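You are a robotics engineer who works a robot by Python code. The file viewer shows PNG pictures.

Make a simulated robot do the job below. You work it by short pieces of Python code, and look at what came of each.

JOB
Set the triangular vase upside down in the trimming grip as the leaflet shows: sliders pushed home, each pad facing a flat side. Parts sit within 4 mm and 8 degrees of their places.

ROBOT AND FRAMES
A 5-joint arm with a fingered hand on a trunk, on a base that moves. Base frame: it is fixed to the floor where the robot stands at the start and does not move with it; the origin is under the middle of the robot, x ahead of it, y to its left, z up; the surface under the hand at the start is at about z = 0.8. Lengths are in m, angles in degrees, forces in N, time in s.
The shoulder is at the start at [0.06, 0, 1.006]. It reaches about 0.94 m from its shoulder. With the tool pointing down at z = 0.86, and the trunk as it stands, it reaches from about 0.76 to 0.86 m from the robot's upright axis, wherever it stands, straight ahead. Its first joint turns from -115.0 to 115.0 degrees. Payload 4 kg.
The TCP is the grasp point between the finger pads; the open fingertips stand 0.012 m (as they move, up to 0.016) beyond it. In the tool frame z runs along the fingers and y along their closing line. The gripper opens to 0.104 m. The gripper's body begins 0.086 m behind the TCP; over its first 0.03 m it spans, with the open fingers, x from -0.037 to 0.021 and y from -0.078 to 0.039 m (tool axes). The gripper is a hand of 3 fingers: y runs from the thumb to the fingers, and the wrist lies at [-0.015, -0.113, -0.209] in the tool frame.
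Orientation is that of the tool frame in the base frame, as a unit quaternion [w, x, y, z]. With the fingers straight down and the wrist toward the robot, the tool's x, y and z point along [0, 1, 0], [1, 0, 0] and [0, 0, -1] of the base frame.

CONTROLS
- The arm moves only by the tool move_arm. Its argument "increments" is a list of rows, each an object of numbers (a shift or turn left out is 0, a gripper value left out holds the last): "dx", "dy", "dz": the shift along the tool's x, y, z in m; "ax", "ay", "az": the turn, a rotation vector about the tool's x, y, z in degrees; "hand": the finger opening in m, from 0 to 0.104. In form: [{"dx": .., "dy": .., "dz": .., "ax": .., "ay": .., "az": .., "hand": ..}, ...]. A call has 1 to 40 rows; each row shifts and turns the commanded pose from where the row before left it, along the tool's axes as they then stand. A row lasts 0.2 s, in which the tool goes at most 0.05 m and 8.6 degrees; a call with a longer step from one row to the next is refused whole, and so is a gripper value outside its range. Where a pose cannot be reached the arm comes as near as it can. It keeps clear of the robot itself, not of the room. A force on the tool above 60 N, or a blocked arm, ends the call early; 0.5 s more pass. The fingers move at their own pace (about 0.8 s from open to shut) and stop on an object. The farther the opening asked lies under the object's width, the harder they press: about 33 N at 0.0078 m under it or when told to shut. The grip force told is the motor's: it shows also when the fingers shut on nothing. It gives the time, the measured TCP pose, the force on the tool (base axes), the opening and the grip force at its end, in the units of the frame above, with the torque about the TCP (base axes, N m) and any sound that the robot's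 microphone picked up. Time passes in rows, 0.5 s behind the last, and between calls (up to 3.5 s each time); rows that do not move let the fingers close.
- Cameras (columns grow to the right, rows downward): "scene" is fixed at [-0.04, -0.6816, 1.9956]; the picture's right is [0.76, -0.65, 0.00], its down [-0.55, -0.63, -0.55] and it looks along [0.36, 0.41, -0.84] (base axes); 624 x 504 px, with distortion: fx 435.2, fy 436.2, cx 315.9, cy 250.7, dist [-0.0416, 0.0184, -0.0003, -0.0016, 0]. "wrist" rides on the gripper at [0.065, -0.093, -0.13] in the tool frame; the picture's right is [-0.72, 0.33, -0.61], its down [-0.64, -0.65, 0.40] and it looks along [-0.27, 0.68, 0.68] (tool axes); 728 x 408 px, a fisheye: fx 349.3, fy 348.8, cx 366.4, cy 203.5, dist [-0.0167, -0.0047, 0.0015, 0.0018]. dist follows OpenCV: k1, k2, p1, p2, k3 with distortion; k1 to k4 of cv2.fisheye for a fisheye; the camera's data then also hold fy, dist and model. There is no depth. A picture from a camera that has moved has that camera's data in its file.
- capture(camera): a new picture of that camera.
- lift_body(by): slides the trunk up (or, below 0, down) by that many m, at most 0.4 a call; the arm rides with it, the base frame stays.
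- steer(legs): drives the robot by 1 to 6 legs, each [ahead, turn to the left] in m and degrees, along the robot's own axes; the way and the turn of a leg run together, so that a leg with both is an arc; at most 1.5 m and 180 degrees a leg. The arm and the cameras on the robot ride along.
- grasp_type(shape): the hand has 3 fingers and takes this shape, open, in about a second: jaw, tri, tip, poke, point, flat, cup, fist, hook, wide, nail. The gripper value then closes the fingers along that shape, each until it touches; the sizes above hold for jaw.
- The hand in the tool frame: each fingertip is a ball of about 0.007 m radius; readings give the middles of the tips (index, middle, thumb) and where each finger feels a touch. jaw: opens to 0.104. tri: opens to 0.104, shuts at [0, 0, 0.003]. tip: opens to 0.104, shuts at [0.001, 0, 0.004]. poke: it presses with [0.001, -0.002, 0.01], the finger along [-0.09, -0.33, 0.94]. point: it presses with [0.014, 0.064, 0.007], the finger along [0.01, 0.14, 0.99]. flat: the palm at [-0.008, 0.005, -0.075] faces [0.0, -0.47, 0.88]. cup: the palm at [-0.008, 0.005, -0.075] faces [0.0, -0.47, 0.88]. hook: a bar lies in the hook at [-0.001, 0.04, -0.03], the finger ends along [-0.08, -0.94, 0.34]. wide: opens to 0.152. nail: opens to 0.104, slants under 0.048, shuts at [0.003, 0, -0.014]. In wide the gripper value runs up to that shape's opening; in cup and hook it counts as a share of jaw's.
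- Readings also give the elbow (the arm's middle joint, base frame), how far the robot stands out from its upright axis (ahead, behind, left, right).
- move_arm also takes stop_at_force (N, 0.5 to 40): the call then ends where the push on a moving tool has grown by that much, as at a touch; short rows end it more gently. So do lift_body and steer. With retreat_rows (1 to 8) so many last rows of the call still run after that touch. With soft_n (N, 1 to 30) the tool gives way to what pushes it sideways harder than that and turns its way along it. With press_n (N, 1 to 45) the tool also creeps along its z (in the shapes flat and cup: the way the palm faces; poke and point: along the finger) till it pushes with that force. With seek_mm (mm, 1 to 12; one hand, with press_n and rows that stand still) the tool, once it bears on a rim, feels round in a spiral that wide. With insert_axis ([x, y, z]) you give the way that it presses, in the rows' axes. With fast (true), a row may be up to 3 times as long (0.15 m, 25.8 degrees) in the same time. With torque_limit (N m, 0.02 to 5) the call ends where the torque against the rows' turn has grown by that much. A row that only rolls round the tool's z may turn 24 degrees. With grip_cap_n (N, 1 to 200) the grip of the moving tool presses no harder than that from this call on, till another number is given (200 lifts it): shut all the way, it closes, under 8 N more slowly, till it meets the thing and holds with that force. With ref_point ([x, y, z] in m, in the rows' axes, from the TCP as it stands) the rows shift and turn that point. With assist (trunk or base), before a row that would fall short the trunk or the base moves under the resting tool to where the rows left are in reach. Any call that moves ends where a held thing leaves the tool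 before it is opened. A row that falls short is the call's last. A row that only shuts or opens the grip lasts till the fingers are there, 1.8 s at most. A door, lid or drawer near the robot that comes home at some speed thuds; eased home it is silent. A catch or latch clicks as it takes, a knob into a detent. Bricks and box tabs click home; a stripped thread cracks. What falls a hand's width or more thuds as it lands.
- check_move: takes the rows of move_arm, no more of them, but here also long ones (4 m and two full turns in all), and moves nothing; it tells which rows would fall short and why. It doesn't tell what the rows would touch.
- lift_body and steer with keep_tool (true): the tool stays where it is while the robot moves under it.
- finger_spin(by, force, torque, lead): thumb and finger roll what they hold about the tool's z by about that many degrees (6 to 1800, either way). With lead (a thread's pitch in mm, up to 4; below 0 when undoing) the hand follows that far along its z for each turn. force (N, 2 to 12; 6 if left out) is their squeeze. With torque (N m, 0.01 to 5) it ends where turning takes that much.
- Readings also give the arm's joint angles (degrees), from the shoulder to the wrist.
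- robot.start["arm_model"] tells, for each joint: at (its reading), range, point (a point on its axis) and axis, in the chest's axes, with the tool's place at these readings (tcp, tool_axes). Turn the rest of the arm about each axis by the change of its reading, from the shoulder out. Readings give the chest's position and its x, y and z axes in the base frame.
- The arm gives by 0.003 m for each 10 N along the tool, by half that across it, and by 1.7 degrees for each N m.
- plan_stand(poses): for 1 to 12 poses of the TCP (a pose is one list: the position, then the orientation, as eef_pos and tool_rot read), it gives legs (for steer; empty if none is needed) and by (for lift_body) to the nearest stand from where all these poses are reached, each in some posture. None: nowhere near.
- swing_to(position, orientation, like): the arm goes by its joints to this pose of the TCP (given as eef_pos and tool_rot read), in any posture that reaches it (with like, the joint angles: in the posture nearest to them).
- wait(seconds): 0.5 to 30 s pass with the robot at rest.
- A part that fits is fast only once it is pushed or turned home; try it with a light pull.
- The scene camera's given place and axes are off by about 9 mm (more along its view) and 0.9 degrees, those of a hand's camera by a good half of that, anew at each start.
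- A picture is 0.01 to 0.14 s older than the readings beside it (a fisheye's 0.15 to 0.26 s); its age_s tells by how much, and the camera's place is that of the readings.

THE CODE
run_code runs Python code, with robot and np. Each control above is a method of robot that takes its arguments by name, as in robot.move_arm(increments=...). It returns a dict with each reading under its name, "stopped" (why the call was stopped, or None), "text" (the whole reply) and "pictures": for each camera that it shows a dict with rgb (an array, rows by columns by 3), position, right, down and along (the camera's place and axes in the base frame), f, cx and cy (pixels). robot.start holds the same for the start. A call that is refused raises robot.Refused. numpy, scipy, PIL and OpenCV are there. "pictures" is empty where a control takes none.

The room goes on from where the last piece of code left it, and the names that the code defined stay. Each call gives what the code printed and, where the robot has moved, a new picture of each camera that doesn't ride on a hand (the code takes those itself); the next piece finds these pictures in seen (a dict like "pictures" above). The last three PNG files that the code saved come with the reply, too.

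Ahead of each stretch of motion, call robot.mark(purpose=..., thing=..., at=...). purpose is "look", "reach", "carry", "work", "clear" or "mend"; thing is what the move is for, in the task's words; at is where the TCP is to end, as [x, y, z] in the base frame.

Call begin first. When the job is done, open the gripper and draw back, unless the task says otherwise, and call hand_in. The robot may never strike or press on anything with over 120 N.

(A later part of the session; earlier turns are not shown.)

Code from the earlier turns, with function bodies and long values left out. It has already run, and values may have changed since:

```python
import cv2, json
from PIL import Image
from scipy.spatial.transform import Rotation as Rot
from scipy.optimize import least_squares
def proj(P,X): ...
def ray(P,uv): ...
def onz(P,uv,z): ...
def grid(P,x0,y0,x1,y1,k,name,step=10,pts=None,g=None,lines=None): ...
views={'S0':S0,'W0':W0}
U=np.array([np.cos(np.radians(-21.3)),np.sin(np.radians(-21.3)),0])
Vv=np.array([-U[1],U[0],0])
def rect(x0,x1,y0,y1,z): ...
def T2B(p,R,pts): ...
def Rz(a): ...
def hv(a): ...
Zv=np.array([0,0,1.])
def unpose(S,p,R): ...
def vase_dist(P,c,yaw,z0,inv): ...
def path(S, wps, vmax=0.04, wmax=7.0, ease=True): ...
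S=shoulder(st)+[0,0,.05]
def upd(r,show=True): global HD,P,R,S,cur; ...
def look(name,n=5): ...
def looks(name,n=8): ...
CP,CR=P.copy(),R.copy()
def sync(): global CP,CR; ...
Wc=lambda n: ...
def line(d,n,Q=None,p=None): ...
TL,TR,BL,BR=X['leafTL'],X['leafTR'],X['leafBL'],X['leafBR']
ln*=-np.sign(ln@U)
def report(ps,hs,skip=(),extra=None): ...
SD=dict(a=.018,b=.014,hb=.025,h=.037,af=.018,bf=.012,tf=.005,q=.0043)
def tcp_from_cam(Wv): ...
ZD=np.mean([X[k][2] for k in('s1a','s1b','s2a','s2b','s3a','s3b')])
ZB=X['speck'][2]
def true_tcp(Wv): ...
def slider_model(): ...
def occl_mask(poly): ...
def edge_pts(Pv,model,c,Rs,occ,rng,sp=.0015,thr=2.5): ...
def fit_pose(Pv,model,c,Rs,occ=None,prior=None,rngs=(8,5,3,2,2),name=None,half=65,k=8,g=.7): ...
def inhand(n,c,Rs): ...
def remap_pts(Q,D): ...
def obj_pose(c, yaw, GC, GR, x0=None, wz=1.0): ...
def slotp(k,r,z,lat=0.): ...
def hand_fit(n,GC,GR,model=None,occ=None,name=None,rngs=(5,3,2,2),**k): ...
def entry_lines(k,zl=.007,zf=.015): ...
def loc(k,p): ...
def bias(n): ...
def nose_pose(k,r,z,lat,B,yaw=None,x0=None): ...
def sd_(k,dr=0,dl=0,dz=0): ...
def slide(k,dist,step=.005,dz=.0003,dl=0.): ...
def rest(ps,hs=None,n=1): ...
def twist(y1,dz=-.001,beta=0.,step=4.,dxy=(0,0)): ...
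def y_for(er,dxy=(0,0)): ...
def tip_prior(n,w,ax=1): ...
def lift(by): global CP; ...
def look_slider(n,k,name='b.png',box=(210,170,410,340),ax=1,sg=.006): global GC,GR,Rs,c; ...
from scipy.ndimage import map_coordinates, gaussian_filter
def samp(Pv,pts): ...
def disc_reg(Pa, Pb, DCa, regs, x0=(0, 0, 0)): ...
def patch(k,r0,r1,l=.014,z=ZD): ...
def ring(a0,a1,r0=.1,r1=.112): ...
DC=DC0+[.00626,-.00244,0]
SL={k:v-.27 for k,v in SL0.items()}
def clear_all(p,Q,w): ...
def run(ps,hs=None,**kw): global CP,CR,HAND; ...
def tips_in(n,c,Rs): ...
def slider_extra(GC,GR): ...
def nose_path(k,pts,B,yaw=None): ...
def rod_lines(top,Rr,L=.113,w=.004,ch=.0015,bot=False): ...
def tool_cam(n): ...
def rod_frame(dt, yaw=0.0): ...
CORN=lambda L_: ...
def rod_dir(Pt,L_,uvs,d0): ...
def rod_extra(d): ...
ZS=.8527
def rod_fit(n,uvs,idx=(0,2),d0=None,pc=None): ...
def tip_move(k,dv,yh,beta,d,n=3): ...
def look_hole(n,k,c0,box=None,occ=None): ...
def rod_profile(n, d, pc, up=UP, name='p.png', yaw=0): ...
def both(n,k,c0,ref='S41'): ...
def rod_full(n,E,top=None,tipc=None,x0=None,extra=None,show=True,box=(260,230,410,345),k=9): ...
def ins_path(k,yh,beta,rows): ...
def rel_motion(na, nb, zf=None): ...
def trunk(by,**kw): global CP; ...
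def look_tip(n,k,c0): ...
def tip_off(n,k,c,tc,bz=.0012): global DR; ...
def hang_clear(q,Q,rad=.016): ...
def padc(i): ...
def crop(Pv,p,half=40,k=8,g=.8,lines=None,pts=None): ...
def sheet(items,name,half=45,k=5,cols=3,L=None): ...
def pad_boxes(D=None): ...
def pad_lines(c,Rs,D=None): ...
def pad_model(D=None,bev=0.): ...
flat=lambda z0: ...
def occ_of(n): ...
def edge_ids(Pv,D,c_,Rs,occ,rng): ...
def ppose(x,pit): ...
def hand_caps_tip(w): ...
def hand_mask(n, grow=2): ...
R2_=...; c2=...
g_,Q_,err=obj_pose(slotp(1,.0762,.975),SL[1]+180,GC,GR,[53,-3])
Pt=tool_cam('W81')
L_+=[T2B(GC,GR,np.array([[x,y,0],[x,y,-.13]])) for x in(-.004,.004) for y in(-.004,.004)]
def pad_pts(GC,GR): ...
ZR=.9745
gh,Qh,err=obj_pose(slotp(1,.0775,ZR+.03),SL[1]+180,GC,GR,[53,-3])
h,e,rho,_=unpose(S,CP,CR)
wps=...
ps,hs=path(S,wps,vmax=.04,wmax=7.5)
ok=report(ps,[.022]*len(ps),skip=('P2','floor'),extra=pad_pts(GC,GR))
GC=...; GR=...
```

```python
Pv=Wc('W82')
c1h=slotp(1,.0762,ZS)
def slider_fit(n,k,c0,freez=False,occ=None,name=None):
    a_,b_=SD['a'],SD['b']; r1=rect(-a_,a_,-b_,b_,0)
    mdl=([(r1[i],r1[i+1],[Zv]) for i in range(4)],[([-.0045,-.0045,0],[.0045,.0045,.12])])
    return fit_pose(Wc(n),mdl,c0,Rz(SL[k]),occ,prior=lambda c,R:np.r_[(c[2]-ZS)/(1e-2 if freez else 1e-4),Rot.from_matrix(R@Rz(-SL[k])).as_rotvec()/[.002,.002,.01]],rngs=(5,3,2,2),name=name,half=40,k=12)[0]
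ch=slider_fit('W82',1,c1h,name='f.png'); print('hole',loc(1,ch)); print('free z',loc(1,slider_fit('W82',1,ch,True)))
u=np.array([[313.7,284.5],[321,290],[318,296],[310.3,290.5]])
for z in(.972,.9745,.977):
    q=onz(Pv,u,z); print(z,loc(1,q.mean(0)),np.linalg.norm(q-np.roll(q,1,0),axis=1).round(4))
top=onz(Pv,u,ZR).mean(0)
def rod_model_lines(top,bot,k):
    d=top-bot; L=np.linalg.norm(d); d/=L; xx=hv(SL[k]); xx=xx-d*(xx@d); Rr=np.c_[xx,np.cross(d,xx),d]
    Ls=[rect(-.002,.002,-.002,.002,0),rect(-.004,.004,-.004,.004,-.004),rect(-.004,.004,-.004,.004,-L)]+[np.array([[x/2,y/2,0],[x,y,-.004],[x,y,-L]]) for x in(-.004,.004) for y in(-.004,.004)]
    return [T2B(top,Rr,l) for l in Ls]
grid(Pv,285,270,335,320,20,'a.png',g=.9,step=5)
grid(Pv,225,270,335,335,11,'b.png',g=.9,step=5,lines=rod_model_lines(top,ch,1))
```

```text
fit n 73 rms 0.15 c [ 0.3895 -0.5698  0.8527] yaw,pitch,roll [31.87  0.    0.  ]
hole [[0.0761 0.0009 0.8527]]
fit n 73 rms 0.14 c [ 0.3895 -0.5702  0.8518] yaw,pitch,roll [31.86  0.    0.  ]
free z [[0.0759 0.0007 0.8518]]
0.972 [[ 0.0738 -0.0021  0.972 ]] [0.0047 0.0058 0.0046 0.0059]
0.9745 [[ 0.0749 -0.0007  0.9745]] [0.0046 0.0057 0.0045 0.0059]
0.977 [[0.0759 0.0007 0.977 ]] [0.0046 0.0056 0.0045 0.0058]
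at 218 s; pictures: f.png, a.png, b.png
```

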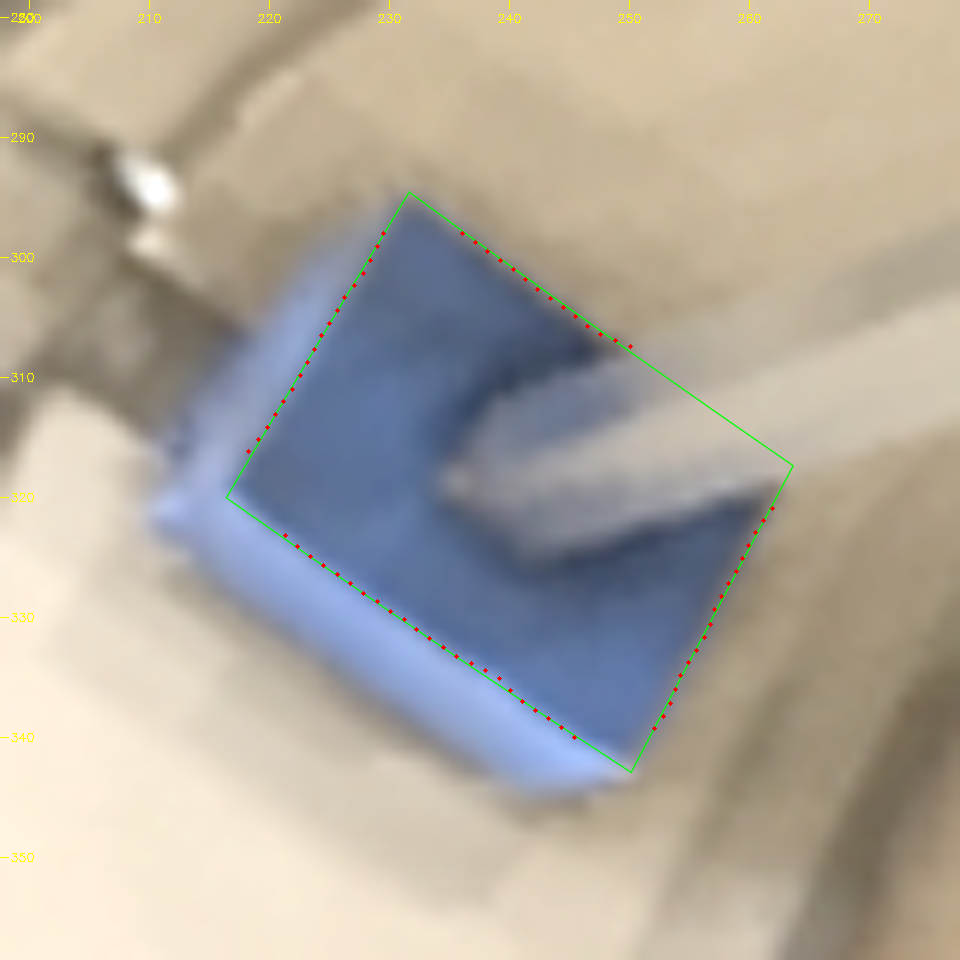

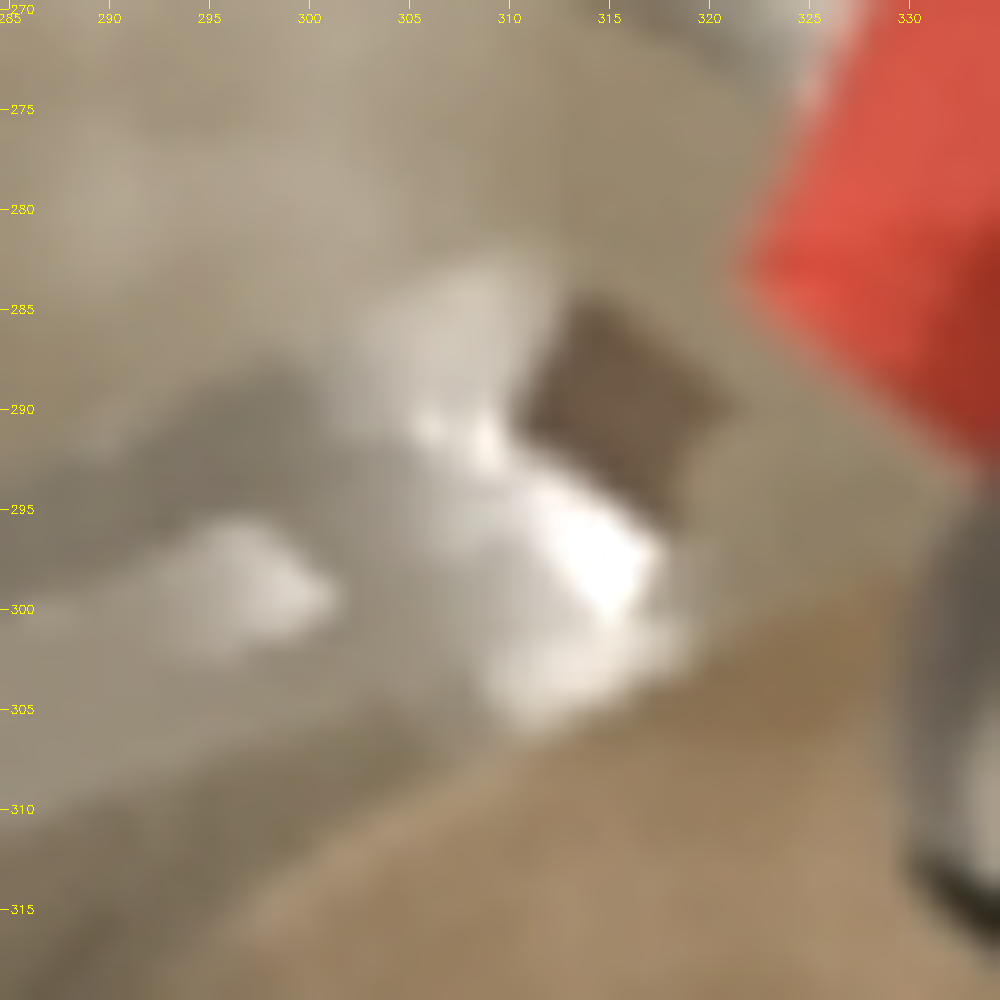

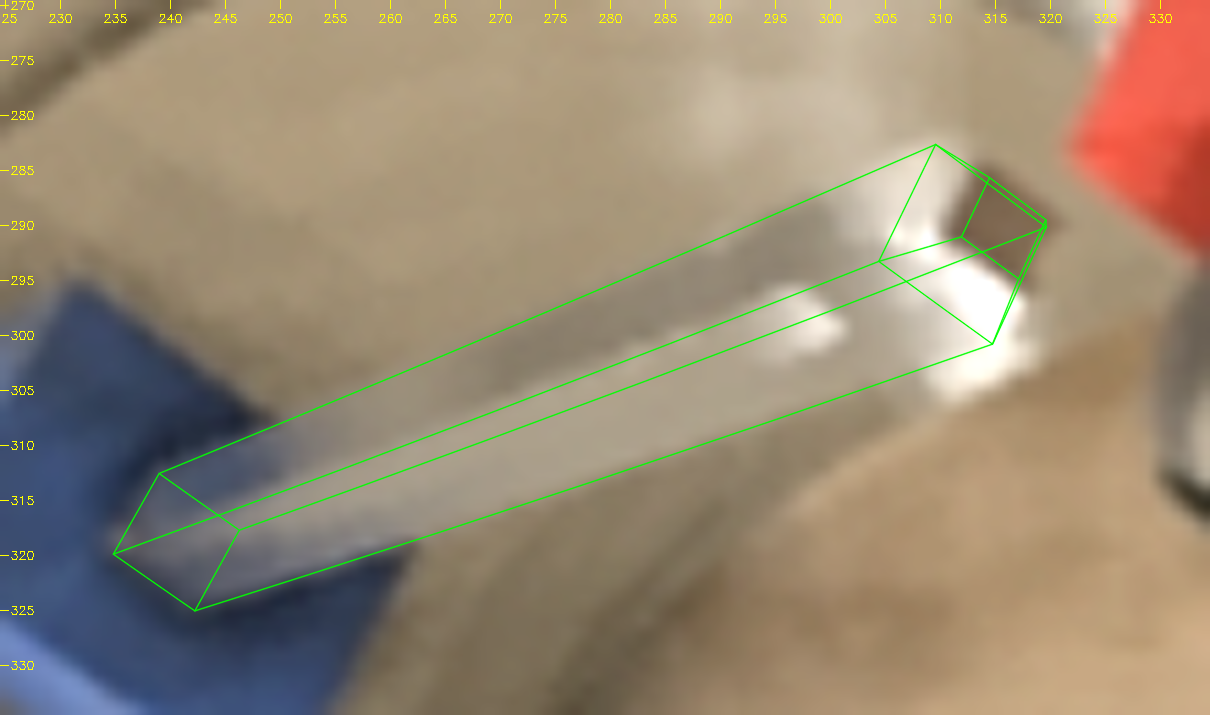

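```python
ims=[]
for n in('W72','W74','W75','W76'):
    chn=slider_fit(n,1,c1h); print(n,loc(1,chn),loc(1,Wc(n)['position']))
    tp=np.r_[chn[:2],.9755]
    ims.append(np.vstack([crop(Wc(n),tp,14,16,g=.9),crop(Wc(n),tp,14,16,g=.9,lines=[T2B(tp,Rz(SL[1]),rect(-.0026,.0026,-.0026,.0026,0)),T2B(tp,Rz(SL[1]),rect(-.004,.004,-.004,.004,-.0015))]+[T2B(tp,Rz(SL[1]),np.array([[x,y,-.0015],[x,y,-.12]])) for x in(-.004,.004) for y in(-.004,.004)])]))
Image.fromarray(np.hstack(ims)).save('a.png')
```

```text
fit n 70 rms 0.22 c [ 0.3918 -0.5677  0.8527] yaw,pitch,roll [31.71 -0.    0.01]
W72 [[0.0792 0.0015 0.8527]] [[0.0242 0.1513 1.1256]]
fit n 72 rms 0.18 c [ 0.393  -0.5679  0.8527] yaw,pitch,roll [31.65 -0.    0.01]
W74 [[0.08   0.0007 0.8527]] [[0.0162 0.1715 1.115 ]]
fit n 72 rms 0.17 c [ 0.3931 -0.5678  0.8527] yaw,pitch,roll [31.65 -0.    0.01]
W75 [[0.0802 0.0007 0.8527]] [[0.0166 0.1717 1.1068]]
fit n 58 rms 0.32 c [ 0.3908 -0.567   0.8527] yaw,pitch,roll [31.73  0.01  0.01]
W76 [[0.0786 0.0027 0.8527]] [[0.0268 0.1535 1.0917]]
at 218 s; pictures: a.png
```

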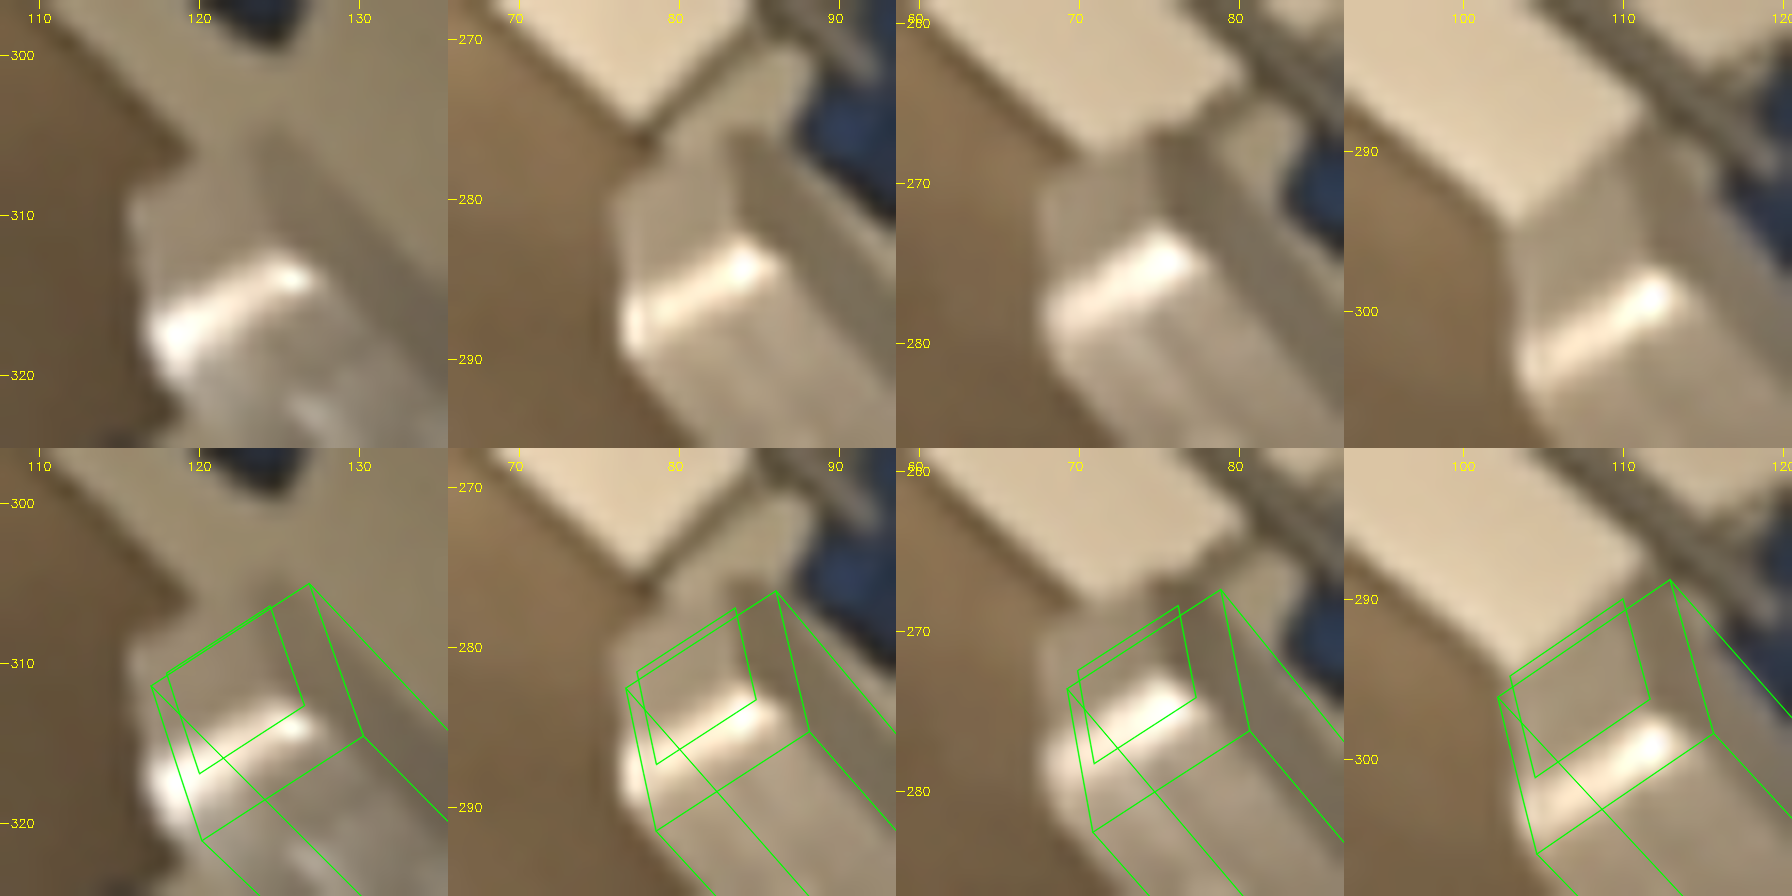

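```python
ZR=.977
def pad_meas(n,k,ch0,mask=None,show=True):
    global GC,GR
    look(n,10); ch=slider_fit(n,k,ch0)
    GC,GR,cp,Rp=hand_fit(n,GC,GR,pad_model(),hand_mask(n) if mask is None else mask,name='f.png' if show else None,half=55,k=9)
    d=(loc(k,cp)-loc(k,np.r_[ch[:2],ZR]))[0]; print('tips',tips_in(n,cp,Rp).tolist()); print('hole',loc(k,ch),'socket-rod (r,lat,h) mm',(d*1e3).round(2),'yaw err %.1f'%((Rot.from_matrix(Rp).as_euler('ZYX',degrees=True)[0]-SL[k]-180+180)%360-180))
    return ch,cp,Rp,d
ps=line(sd_(1,-.0008,-.0012,-.022),4)
r=run(ps)
ch,cp,Rp,d=pad_meas('W83',1,ch)
Pv=Wc('W83'); grid(Pv,220,230,400,345,7,'b.png',g=.9,lines=rod_model_lines(np.r_[ch[:2],ZR],ch,1))
```

```text
t 219.0 stop None P [ 0.3887 -0.5729  0.9953] herho [-61.3  52.3  -2.2   0.1] S [ 0.1181 -0.108   1.2683] base [0.0778, -0.0647, -47.6]
  F [0.4, -0.1, 0.0] T [0.04, -0.03, 0.0] gap 0.0194 grip 15.1 J [13.7, 38.6, 0.0, 117.0, 0.0, -13.4, -2.1]
  | touch: [[0.001, 0.0107, 0.0029], -, [0.0008, -0.0126, 0.0031]]
  | joints allow a turn about the tool's z of: [0.0, 0.0]
  off aim mm [-1.  -0.6 -0. ] deg [ 0.31 -0.07 -0.31]
fit n 73 rms 0.21 c [ 0.3917 -0.567   0.8527] yaw,pitch,roll [31.96 -0.    0.01]
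fit n 93 rms 0.28 c [ 0.3915 -0.5694  0.9829] yaw,pitch,roll [-147.32    4.96   -1.63]
in hand [ 0.0029 -0.0006  0.0127]
tips [[0.9, 14.2, 9.9], [2.9, -4.3, 71.1], [1.1, -16.5, 9.3]]
hole [[0.0794 0.0022 0.8527]] socket-rod (r,lat,h) mm [-1.32 -1.94  5.87] yaw err 0.8
at 219 s; pictures: scene, f.png, b.png
```

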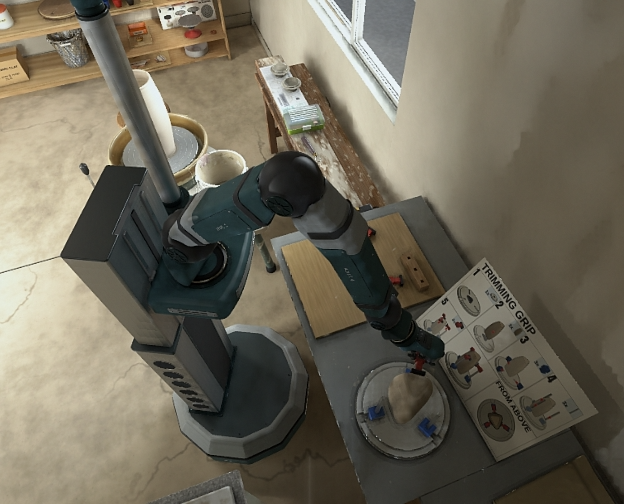

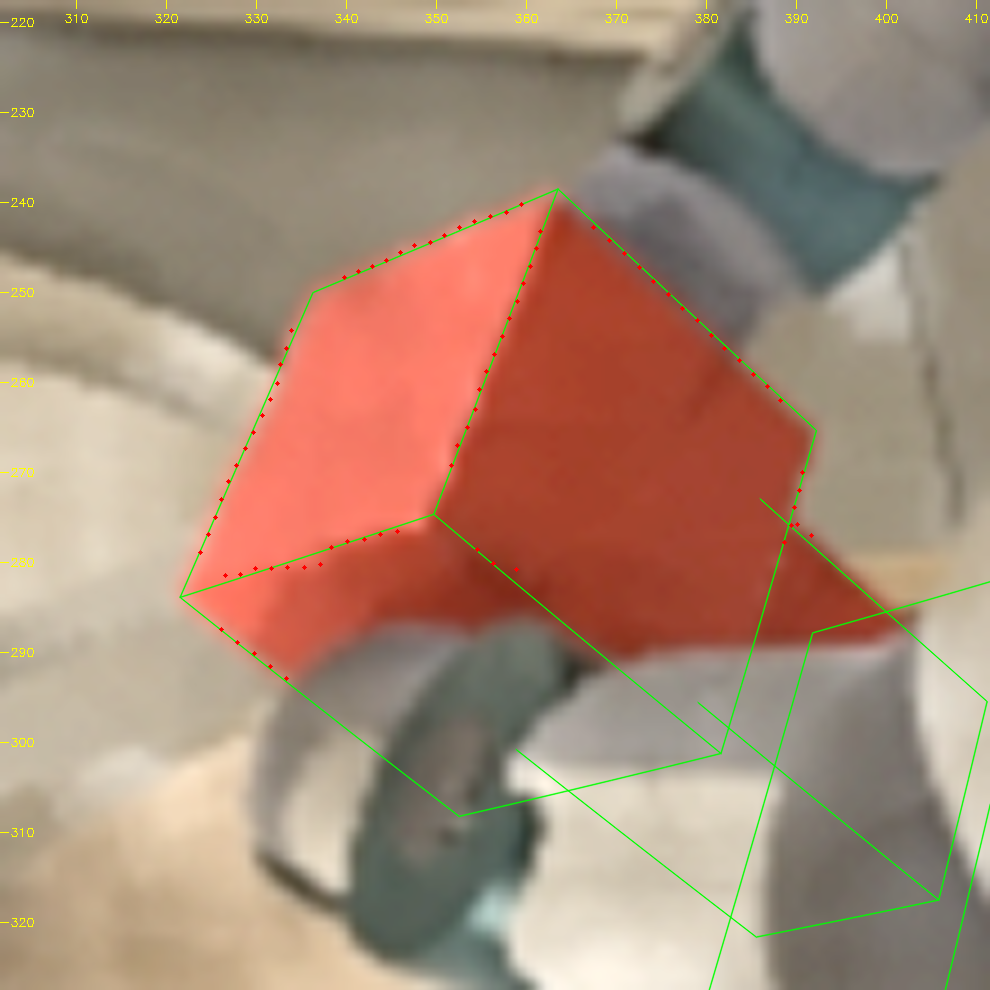

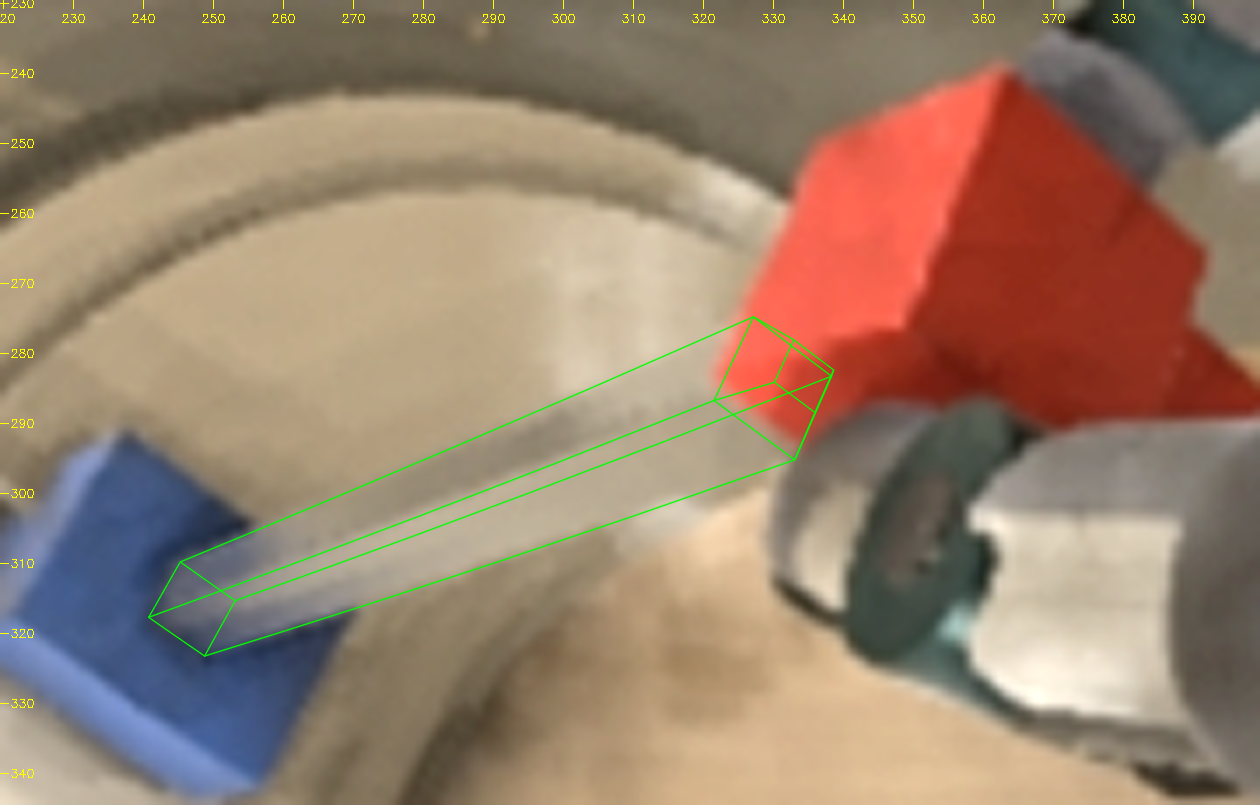

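```python
print(BL,TL,ln,U,Vv)
def cam_move(Pv,x):
    Rr=Rot.from_rotvec(np.radians(x[3:])).as_matrix(); Q=dict(Pv); Q['position']=np.array(Pv['position'])+np.array(x[:3])*1e-3
    for k_ in('right','down','along'): Q[k_]=Rr@np.array(Pv[k_])
    return Q
def nrm_img(Pv,s=1.):
    g=np.log(Pv['rgb'].astype(np.float32).mean(2)+8); a=cv2.GaussianBlur(g,(0,0),s)-cv2.GaussianBlur(g,(0,0),3.5*s); return a/np.sqrt(cv2.GaussianBlur(a*a,(0,0),7*s)+.012**2)
def scene_depth(Pv,uv):
    d=ray(Pv,uv); o=np.array(Pv['position']); out=np.full((len(uv),3),np.nan); lab=np.zeros(len(uv),int)
    def at(z): return o+d*((z-o[2])/np.minimum(d[:,2],-1e-6))[:,None]
    q=at(.8005); u,v=q@U,q@Vv; ok=(d[:,2]<-.1)&(u>.40)&(u<.95)&(v<-.22)&(v>-.75)&(np.linalg.norm(q[:,:2]-DC[:2],axis=1)>.15); out[ok]=q[ok]; lab[ok]=1
    t=((BL-o)@ln)/(d@ln); q=o+d*t[:,None]; vv=(q-BL)@Vv; ok=(t>0)&(q[:,2]>.8005)&(q[:,2]<1.07)&(vv<0)&(vv>-.42); out[ok]=q[ok]; lab[ok]=2
    ed=(t>0)&(q[:,2]>.79)&(q[:,2]<1.08)&(vv<.01)&(vv>-.43)&~((q[:,2]>.81)&(q[:,2]<1.06)&(vv<-.01)&(vv>-.41)); lab[ed]=0
    q=at(ZD-.008); lab[(np.linalg.norm(q[:,:2]-DC[:2],axis=1)<.14)]=0
    q=at(ZD); ok=np.linalg.norm(q[:,:2]-DC[:2],axis=1)<.117; out[ok]=q[ok]; lab[ok]=3
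    for k in(1,2,3):
        for z in np.linspace(ZD,ZS,4):
            l=loc(k,at(z)); lab[(abs(l[:,0]-.0762)<.021)&(abs(l[:,1])<.017)]=0
        q=at(ZS); l=loc(k,q); ok=(abs(l[:,0]-.0762)<.021)&(abs(l[:,1])<.017); out[ok]=q[ok]; lab[ok]=4
    return out,lab
def unocc(Pv,Q):
    o=np.array(Pv['position']); ok=np.ones(len(Q),bool)
    for t in np.linspace(.02,.75,45):
        q=Q+(o-Q)*t; ok&=vase_dist(q,DC,91.8,ZD,True)>.005
        for k in(1,2,3): ok&=~((np.linalg.norm(q[:,:2]-slotp(k,.0762,0)[:2],axis=1)<.0085)&(q[:,2]<.985)&(q[:,2]>ZS))
    return ok
HM=np.zeros((408,728),np.uint8); cv2.fillPoly(HM,[np.array([(312,285),(328,240),(362,222),(400,165),(455,130),(485,110),(560,125),(640,155),(728,180),(728,408),(590,408),(535,320),(430,365),(380,355),(322,322)],np.int32)],1)
yy,xx_=np.mgrid[:408,:728]; HM[np.hypot(xx_-366,yy-204)>360]=1; HM[:6]=HM[-6:]=1
def cam_reg(Pa,Pb,labs=(1,2,3,4),x0=None,hm=None,scales=(3,1.6,1.)):
    hm=HM if hm is None else hm
    uv=np.c_[xx_[::2,::2].ravel(),yy[::2,::2].ravel()].astype(float); uv=uv[hm[::2,::2].ravel()==0]
    Q,lab=scene_depth(Pa,uv); ok=np.isin(lab,labs); uv,Q,lab=uv[ok],Q[ok],lab[ok]
    ub=proj(Pb,Q); ok=(ub[:,0]>5)&(ub[:,0]<722)&(ub[:,1]>5)&(ub[:,1]<402); ok[ok]&=hm[ub[ok,1].astype(int),ub[ok,0].astype(int)]==0
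    ok&=unocc(Pa,Q)&unocc(Pb,Q); uv,Q,lab=uv[ok],Q[ok],lab[ok]; x=np.zeros(6) if x0 is None else np.array(x0,float)
    wt=np.array([0,1,.5,1.5,2.])[lab]
    for s in scales:
        A,B=nrm_img(Pa,s),nrm_img(Pb,s); va=A[uv[:,1].astype(int),uv[:,0].astype(int)]
        def f(x): u=proj(cam_move(Pb,x),Q); return wt*(map_coordinates(B,[u[:,1],u[:,0]],order=1,mode='nearest')-va)
        so=least_squares(lambda y:f(y-10),x+10,diff_step=.003,loss='soft_l1',f_scale=.4,max_nfev=30); x=so.x-10
    print('reg',np.bincount(lab,minlength=5)[1:],'mm/deg',x.round(2),'rms %.2f'%np.sqrt(np.mean(so.fun**2))); return x
for labs in[(1,2,3,4),(1,3,4),(2,3,4)]: x=cam_reg(Wc('W82'),Wc('W83'),labs)
print('reading shift',(loc(1,Wc('W83')['position'])-loc(1,Wc('W82')['position']))*1e3,'registered',(loc(1,cam_move(Wc('W83'),x)['position'])-loc(1,Wc('W82')['position']))*1e3)
```

```text
[ 0.5497 -0.466   0.8013] [ 0.6903 -0.5144  1.0663] [-0.8212  0.2935  0.4894] [ 0.9317 -0.3633  0.    ] [0.3633 0.9317 0.    ]
reg [ 4771 15939  2399   288] mm/deg [-1.33 -1.43  1.34 -0.12  0.14 -0.08] rms 0.28
reg [4771    0 2399  288] mm/deg [ 2.44 -1.13  2.   -0.11  0.89 -0.04] rms 0.47
reg [    0 15939  2399   288] mm/deg [-1.2  -1.14  1.11 -0.19  0.14 -0.11] rms 0.27
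reading shift [[  1.1731  -1.8958 -23.201 ]] registered [[ -0.4438  -2.2301 -22.0908]]
at 219 s; pictures: none, as the robot has not moved
```

```python
def slider_fitP(Pv,k,c0,freez=False,occ=None,name=None):
    a_,b_=SD['a'],SD['b']; r1=rect(-a_,a_,-b_,b_,0)
    mdl=([(r1[i],r1[i+1],[Zv]) for i in range(4)],[([-.0045,-.0045,0],[.0045,.0045,.12])])
    return fit_pose(Pv,mdl,c0,Rz(SL[k]),occ,prior=lambda c,R:np.r_[(c[2]-ZS)/(1e-2 if freez else 1e-4),Rot.from_matrix(R@Rz(-SL[k])).as_rotvec()/[.002,.002,.01]],rngs=(5,3,2,2),name=name,half=40,k=12)[0]
def pad_in(Pv,n):
    # the held pad in the frame of a re-registered camera
    W0=Wc(n); A=np.c_[Pv['right'],Pv['down'],Pv['along']]@np.c_[W0['right'],W0['down'],W0['along']].T; p_,Q_=tcp_from_cam(views[n])
    return Pv['position']+A@(p_+Q_@GC-W0['position']),A@Q_@GR
x=cam_reg(Wc('W82'),Wc('W83')); Pr=cam_move(Wc('W83'),x)
chr_=slider_fitP(Pr,1,c1h); cp,Rp=pad_in(Pr,'W83'); print(loc(1,chr_),loc(1,cp),Rot.from_matrix(Rp).as_euler('ZYX',degrees=True))
print(loc(1,slider_fitP(Pr,1,c1h,True)))
print('pad before',loc(1,pad_in(Wc('W82'),'W82')[0]))
```

```text
reg [ 4771 15939  2399   288] mm/deg [-1.33 -1.43  1.34 -0.12  0.14 -0.08] rms 0.28
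fit n 73 rms 0.16 c [ 0.3895 -0.5697  0.8527] yaw,pitch,roll [31.91 -0.    0.  ]
[[0.0761 0.0011 0.8527]] [[ 0.0756 -0.0003  0.9845]] [-147.4029    4.7805   -1.6005]
fit n 73 rms 0.15 c [ 0.3894 -0.5699  0.8521] yaw,pitch,roll [31.89  0.    0.  ]
[[0.076  0.0009 0.8521]]
pad before [[0.0767 0.0019 1.0063]]
at 219 s; pictures: none, as the robot has not moved
```

```python
def pad_reg(n,k,ref,top,show=True):
    global GC,GR
    look(n,10); GC,GR,_,_=hand_fit(n,GC,GR,pad_model(),hand_mask(n),name='f.png' if show else None,half=55,k=9)
    x=cam_reg(Wc(ref),Wc(n)); Pr=cam_move(Wc(n),x); ch=slider_fitP(Pr,k,slotp(k,.0762,ZS)); cp,Rp=pad_in(Pr,n)
    d=(loc(k,cp)-loc(k,top))[0]; eu=Rot.from_matrix(Rp).as_euler('ZYX',degrees=True); eu[0]=(eu[0]-SL[k])%360-180
    print('hole',loc(k,ch),'socket-rod (r,lat,h) mm',(d*1e3).round(2),'yaw,pitch,roll',eu.round(1)); return Pr,ch,cp,Rp,d
top1=slotp(1,.0760,ZR,.0008)
r=run(line(sd_(1,.0004,.0011,-.0045),2))
Pr,ch,cp,Rp,d=pad_reg('W84',1,'W82',top1)
```

```text
t 219.7 stop None P [ 0.3877 -0.5707  0.9913] herho [-61.3  52.1  -2.2   0. ] S [ 0.1181 -0.1081  1.2683] base [0.0778, -0.0647, -47.6]
  F [0.4, 1.3, -0.3] T [0.02, 0.0, 0.02] gap 0.0194 grip 14.8 J [13.6, 38.9, 0.0, 117.3, 0.0, -14.1, -2.1]
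  | touch: [[0.0014, 0.0109, 0.003], -, [0.0007, -0.0121, 0.0031]]
  | joints allow a turn about the tool's z of: [0.0, 0.0]
  off aim mm [-1.7  0.4  0.5] deg [ 0.2  -0.1  -0.35]
fit n 93 rms 0.27 c [ 0.3901 -0.5687  0.9791] yaw,pitch,roll [-147.36    4.86   -1.56]
in hand [ 0.0029 -0.0007  0.0126]
reg [ 4806 15646  2427   290] mm/deg [ 0.23 -1.09  0.94 -0.12  0.29 -0.1 ] rms 0.28
fit n 73 rms 0.19 c [ 0.3895 -0.5696  0.8527] yaw,pitch,roll [31.8  0.   0. ]
hole [[0.0762 0.0011 0.8527]] socket-rod (r,lat,h) mm [-0.1  -0.06  3.35] yaw,pitch,roll [ 0.7  4.6 -1.6]
at 220 s; pictures: scene, f.png
```

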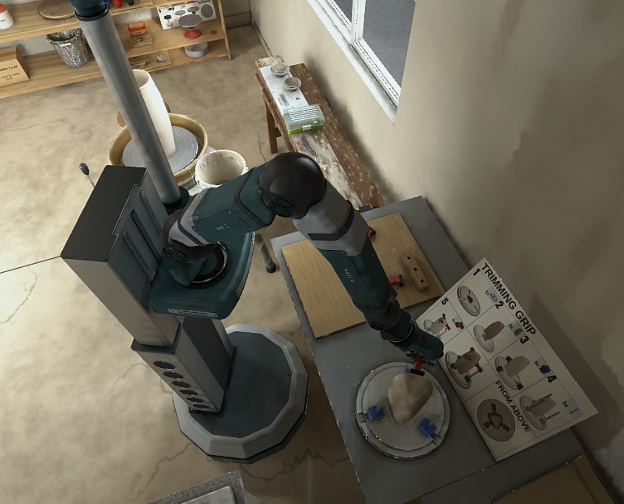

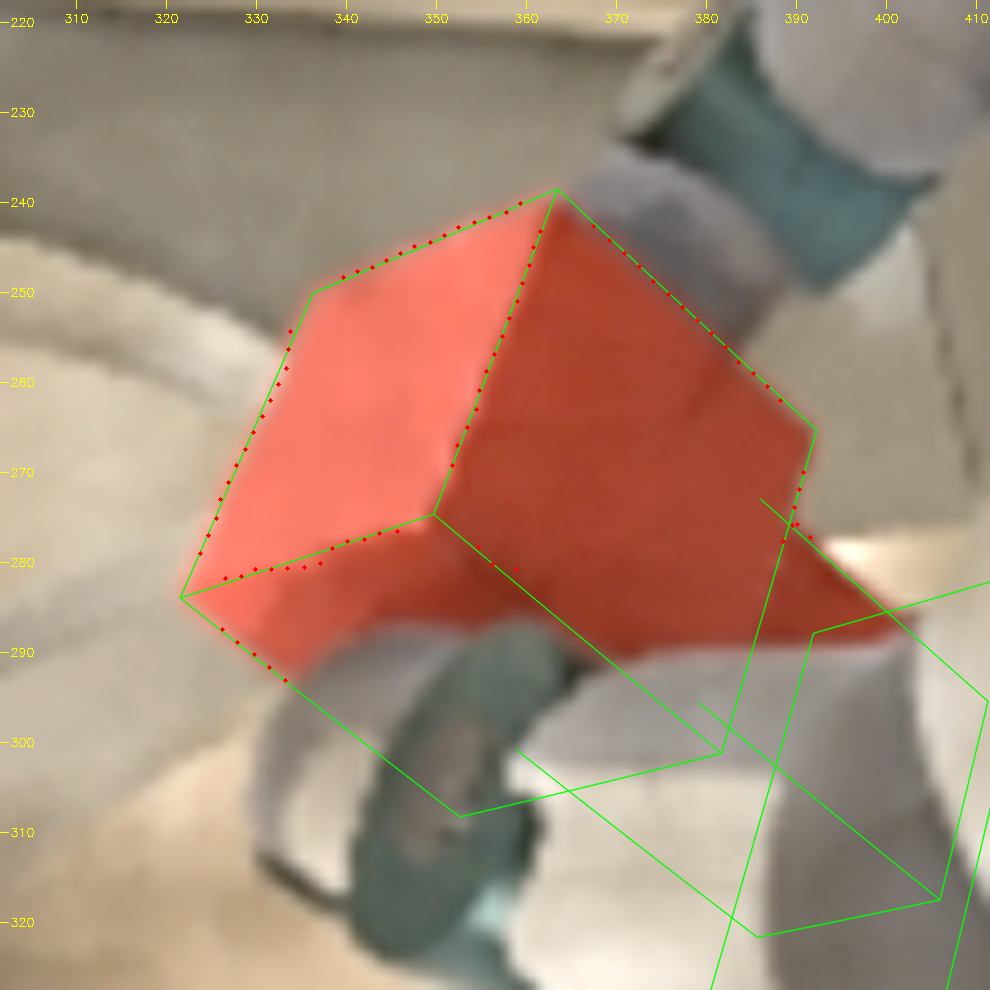

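```python
r=trunk(-.022,stop_at_force=3)
Pr,ch,cp,Rp,d=pad_reg('W85',1,'W82',top1)
grid(Pr,220,230,400,345,7,'b.png',g=.9,lines=rod_model_lines(top1,ch,1))
```

```text
t 221.6 stop the force on the tool changed by as much as was asked; the commanded pose is now the measured one P [ 0.3875 -0.5714  0.9777] herho [-61.2  52.1  -2.1   0. ] S [ 0.1171 -0.1076  1.2526] base [0.0778, -0.0647, -47.6]
  F [-0.5, -0.3, 0.9] T [-0.02, 0.0, 0.01] gap 0.0195 grip 15.2 J [13.7, 38.9, 0.0, 117.1, 0.0, -13.9, -2.1]
  | touch: [[0.0014, 0.0106, 0.0035], -, [0.0008, -0.0121, 0.0028]]
  | stopped: the force on the tool changed by as much as was asked; the commanded pose is now the measured one
trunk moved -0.0157
  vs tracked [-1.9 -0.3  2.5]
fit n 90 rms 0.30 c [ 0.3915 -0.5685  0.9637] yaw,pitch,roll [-147.58    3.84   -0.58]
in hand [ 0.0026 -0.0004  0.0129]
reg [ 4710 14673  2316   289] mm/deg [-1.43 -2.03 -0.75 -0.05  0.16  0.04] rms 0.29
fit n 73 rms 0.15 c [ 0.3896 -0.5697  0.8527] yaw,pitch,roll [31.96  0.    0.01]
hole [[0.0762 0.001  0.8527]] socket-rod (r,lat,h) mm [ -0.18  -0.69 -13.88] yaw,pitch,roll [ 0.6  3.7 -0.6]
at 222 s; pictures: scene, f.png, b.png
```

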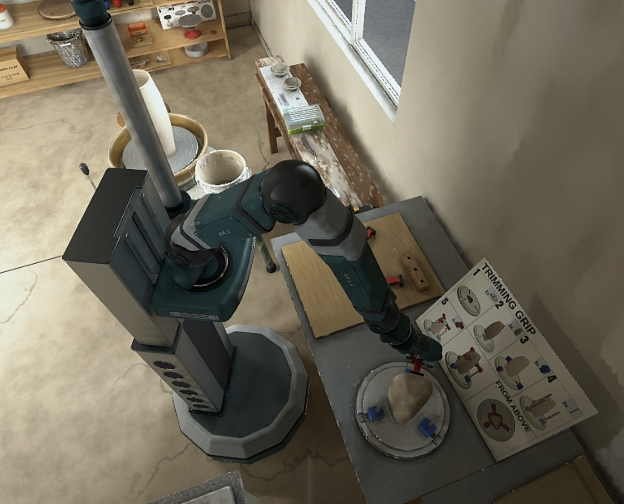

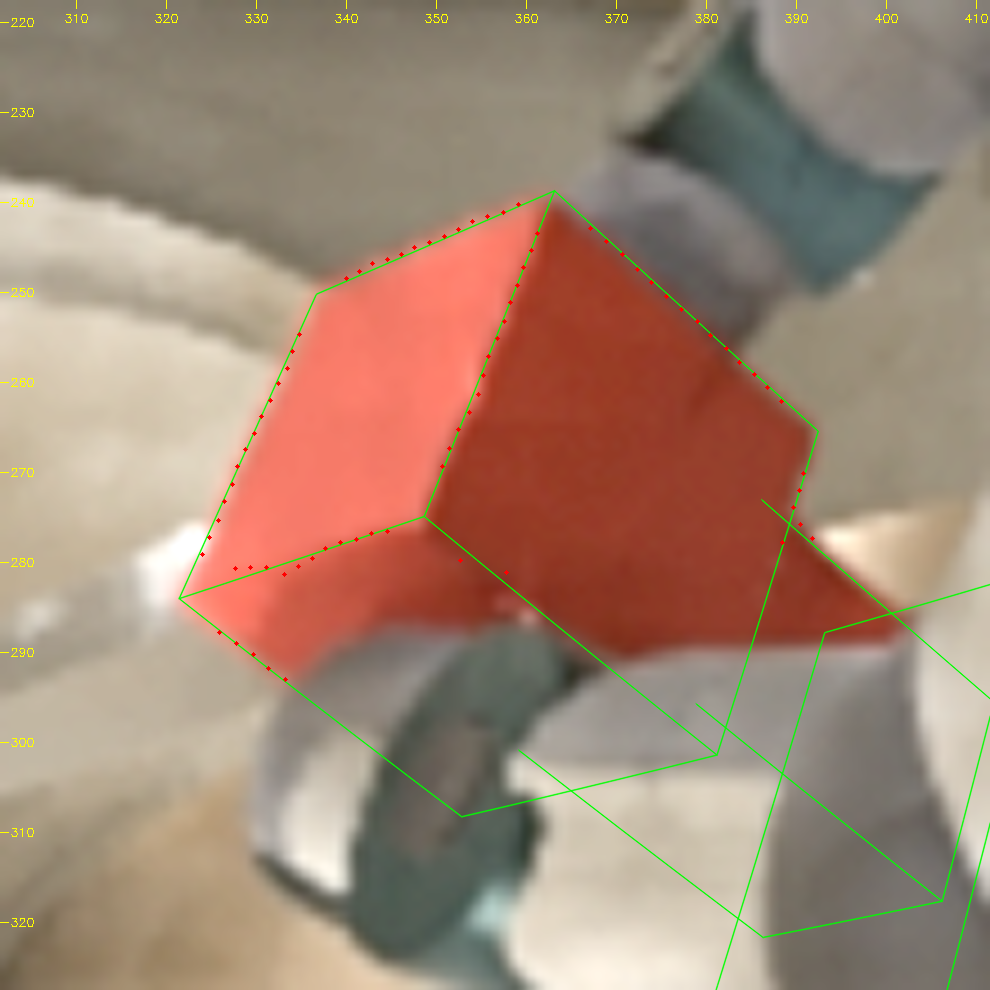

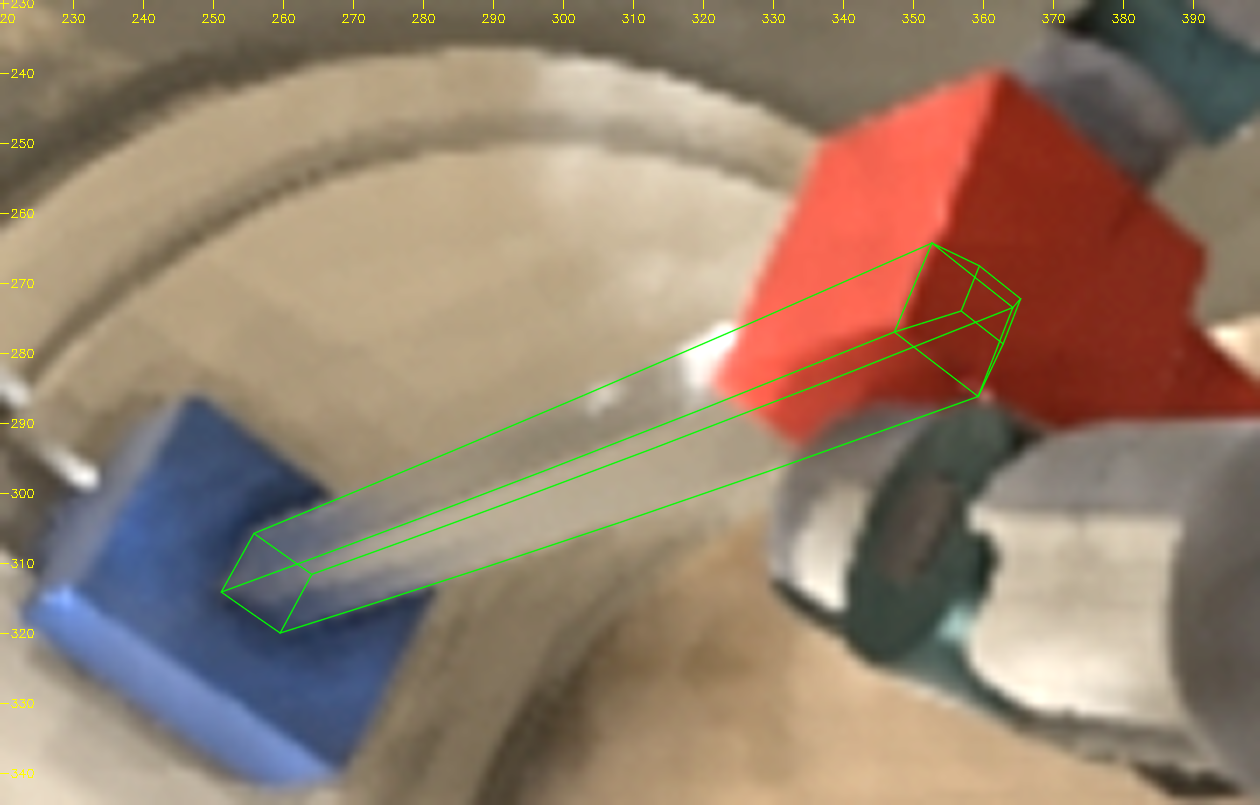

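```python
sync()
robot.mark(purpose='work',thing='first pad',at=[float(x) for x in P+[0,0,-.002]])
r=upd(robot.move_arm(increments=[{'dz':0.}]*4,press_n=5))
Pr,ch,cp,Rp,d=pad_reg('W86',1,'W82',top1)
Sx=looks('S86',16); grid(Sx,385,335,455,405,14,'b.png',g=.8)
```

```text
t 222.5 stop None P [ 0.3879 -0.5715  0.9773] herho [-61.2  52.1  -2.1  -0. ] S [ 0.117  -0.1075  1.2526] base [0.0778, -0.0647, -47.6]
  F [-0.4, -0.1, 4.3] T [0.02, 0.0, 0.02] gap 0.0189 grip 15.5 J [13.6, 39.1, 0.0, 117.1, 0.0, -14.1, -2.1]
  | mean force: [-0.09, -0.06, 3.29]
  | touch: [[-0.0008, 0.0109, 0.0027], -, [0.0008, -0.0109, 0.0026]]
  | joints allow a turn about the tool's z of: [0.0, 0.0]
fit n 93 rms 0.26 c [ 0.3917 -0.5686  0.9642] yaw,pitch,roll [-148.77    3.41   -0.2 ]
in hand [ 0.0025 -0.0004  0.0121]
reg [ 4703 14672  2304   288] mm/deg [-1.4  -1.89 -0.91 -0.04  0.19  0.01] rms 0.30
fit n 73 rms 0.23 c [ 0.3895 -0.5697  0.8527] yaw,pitch,roll [31.79 -0.    0.  ]
hole [[0.0762 0.0011 0.8527]] socket-rod (r,lat,h) mm [ -0.07  -0.72 -13.59] yaw,pitch,roll [-0.6  3.2 -0.3]
at 223 s; pictures: scene, f.png, b.png
```

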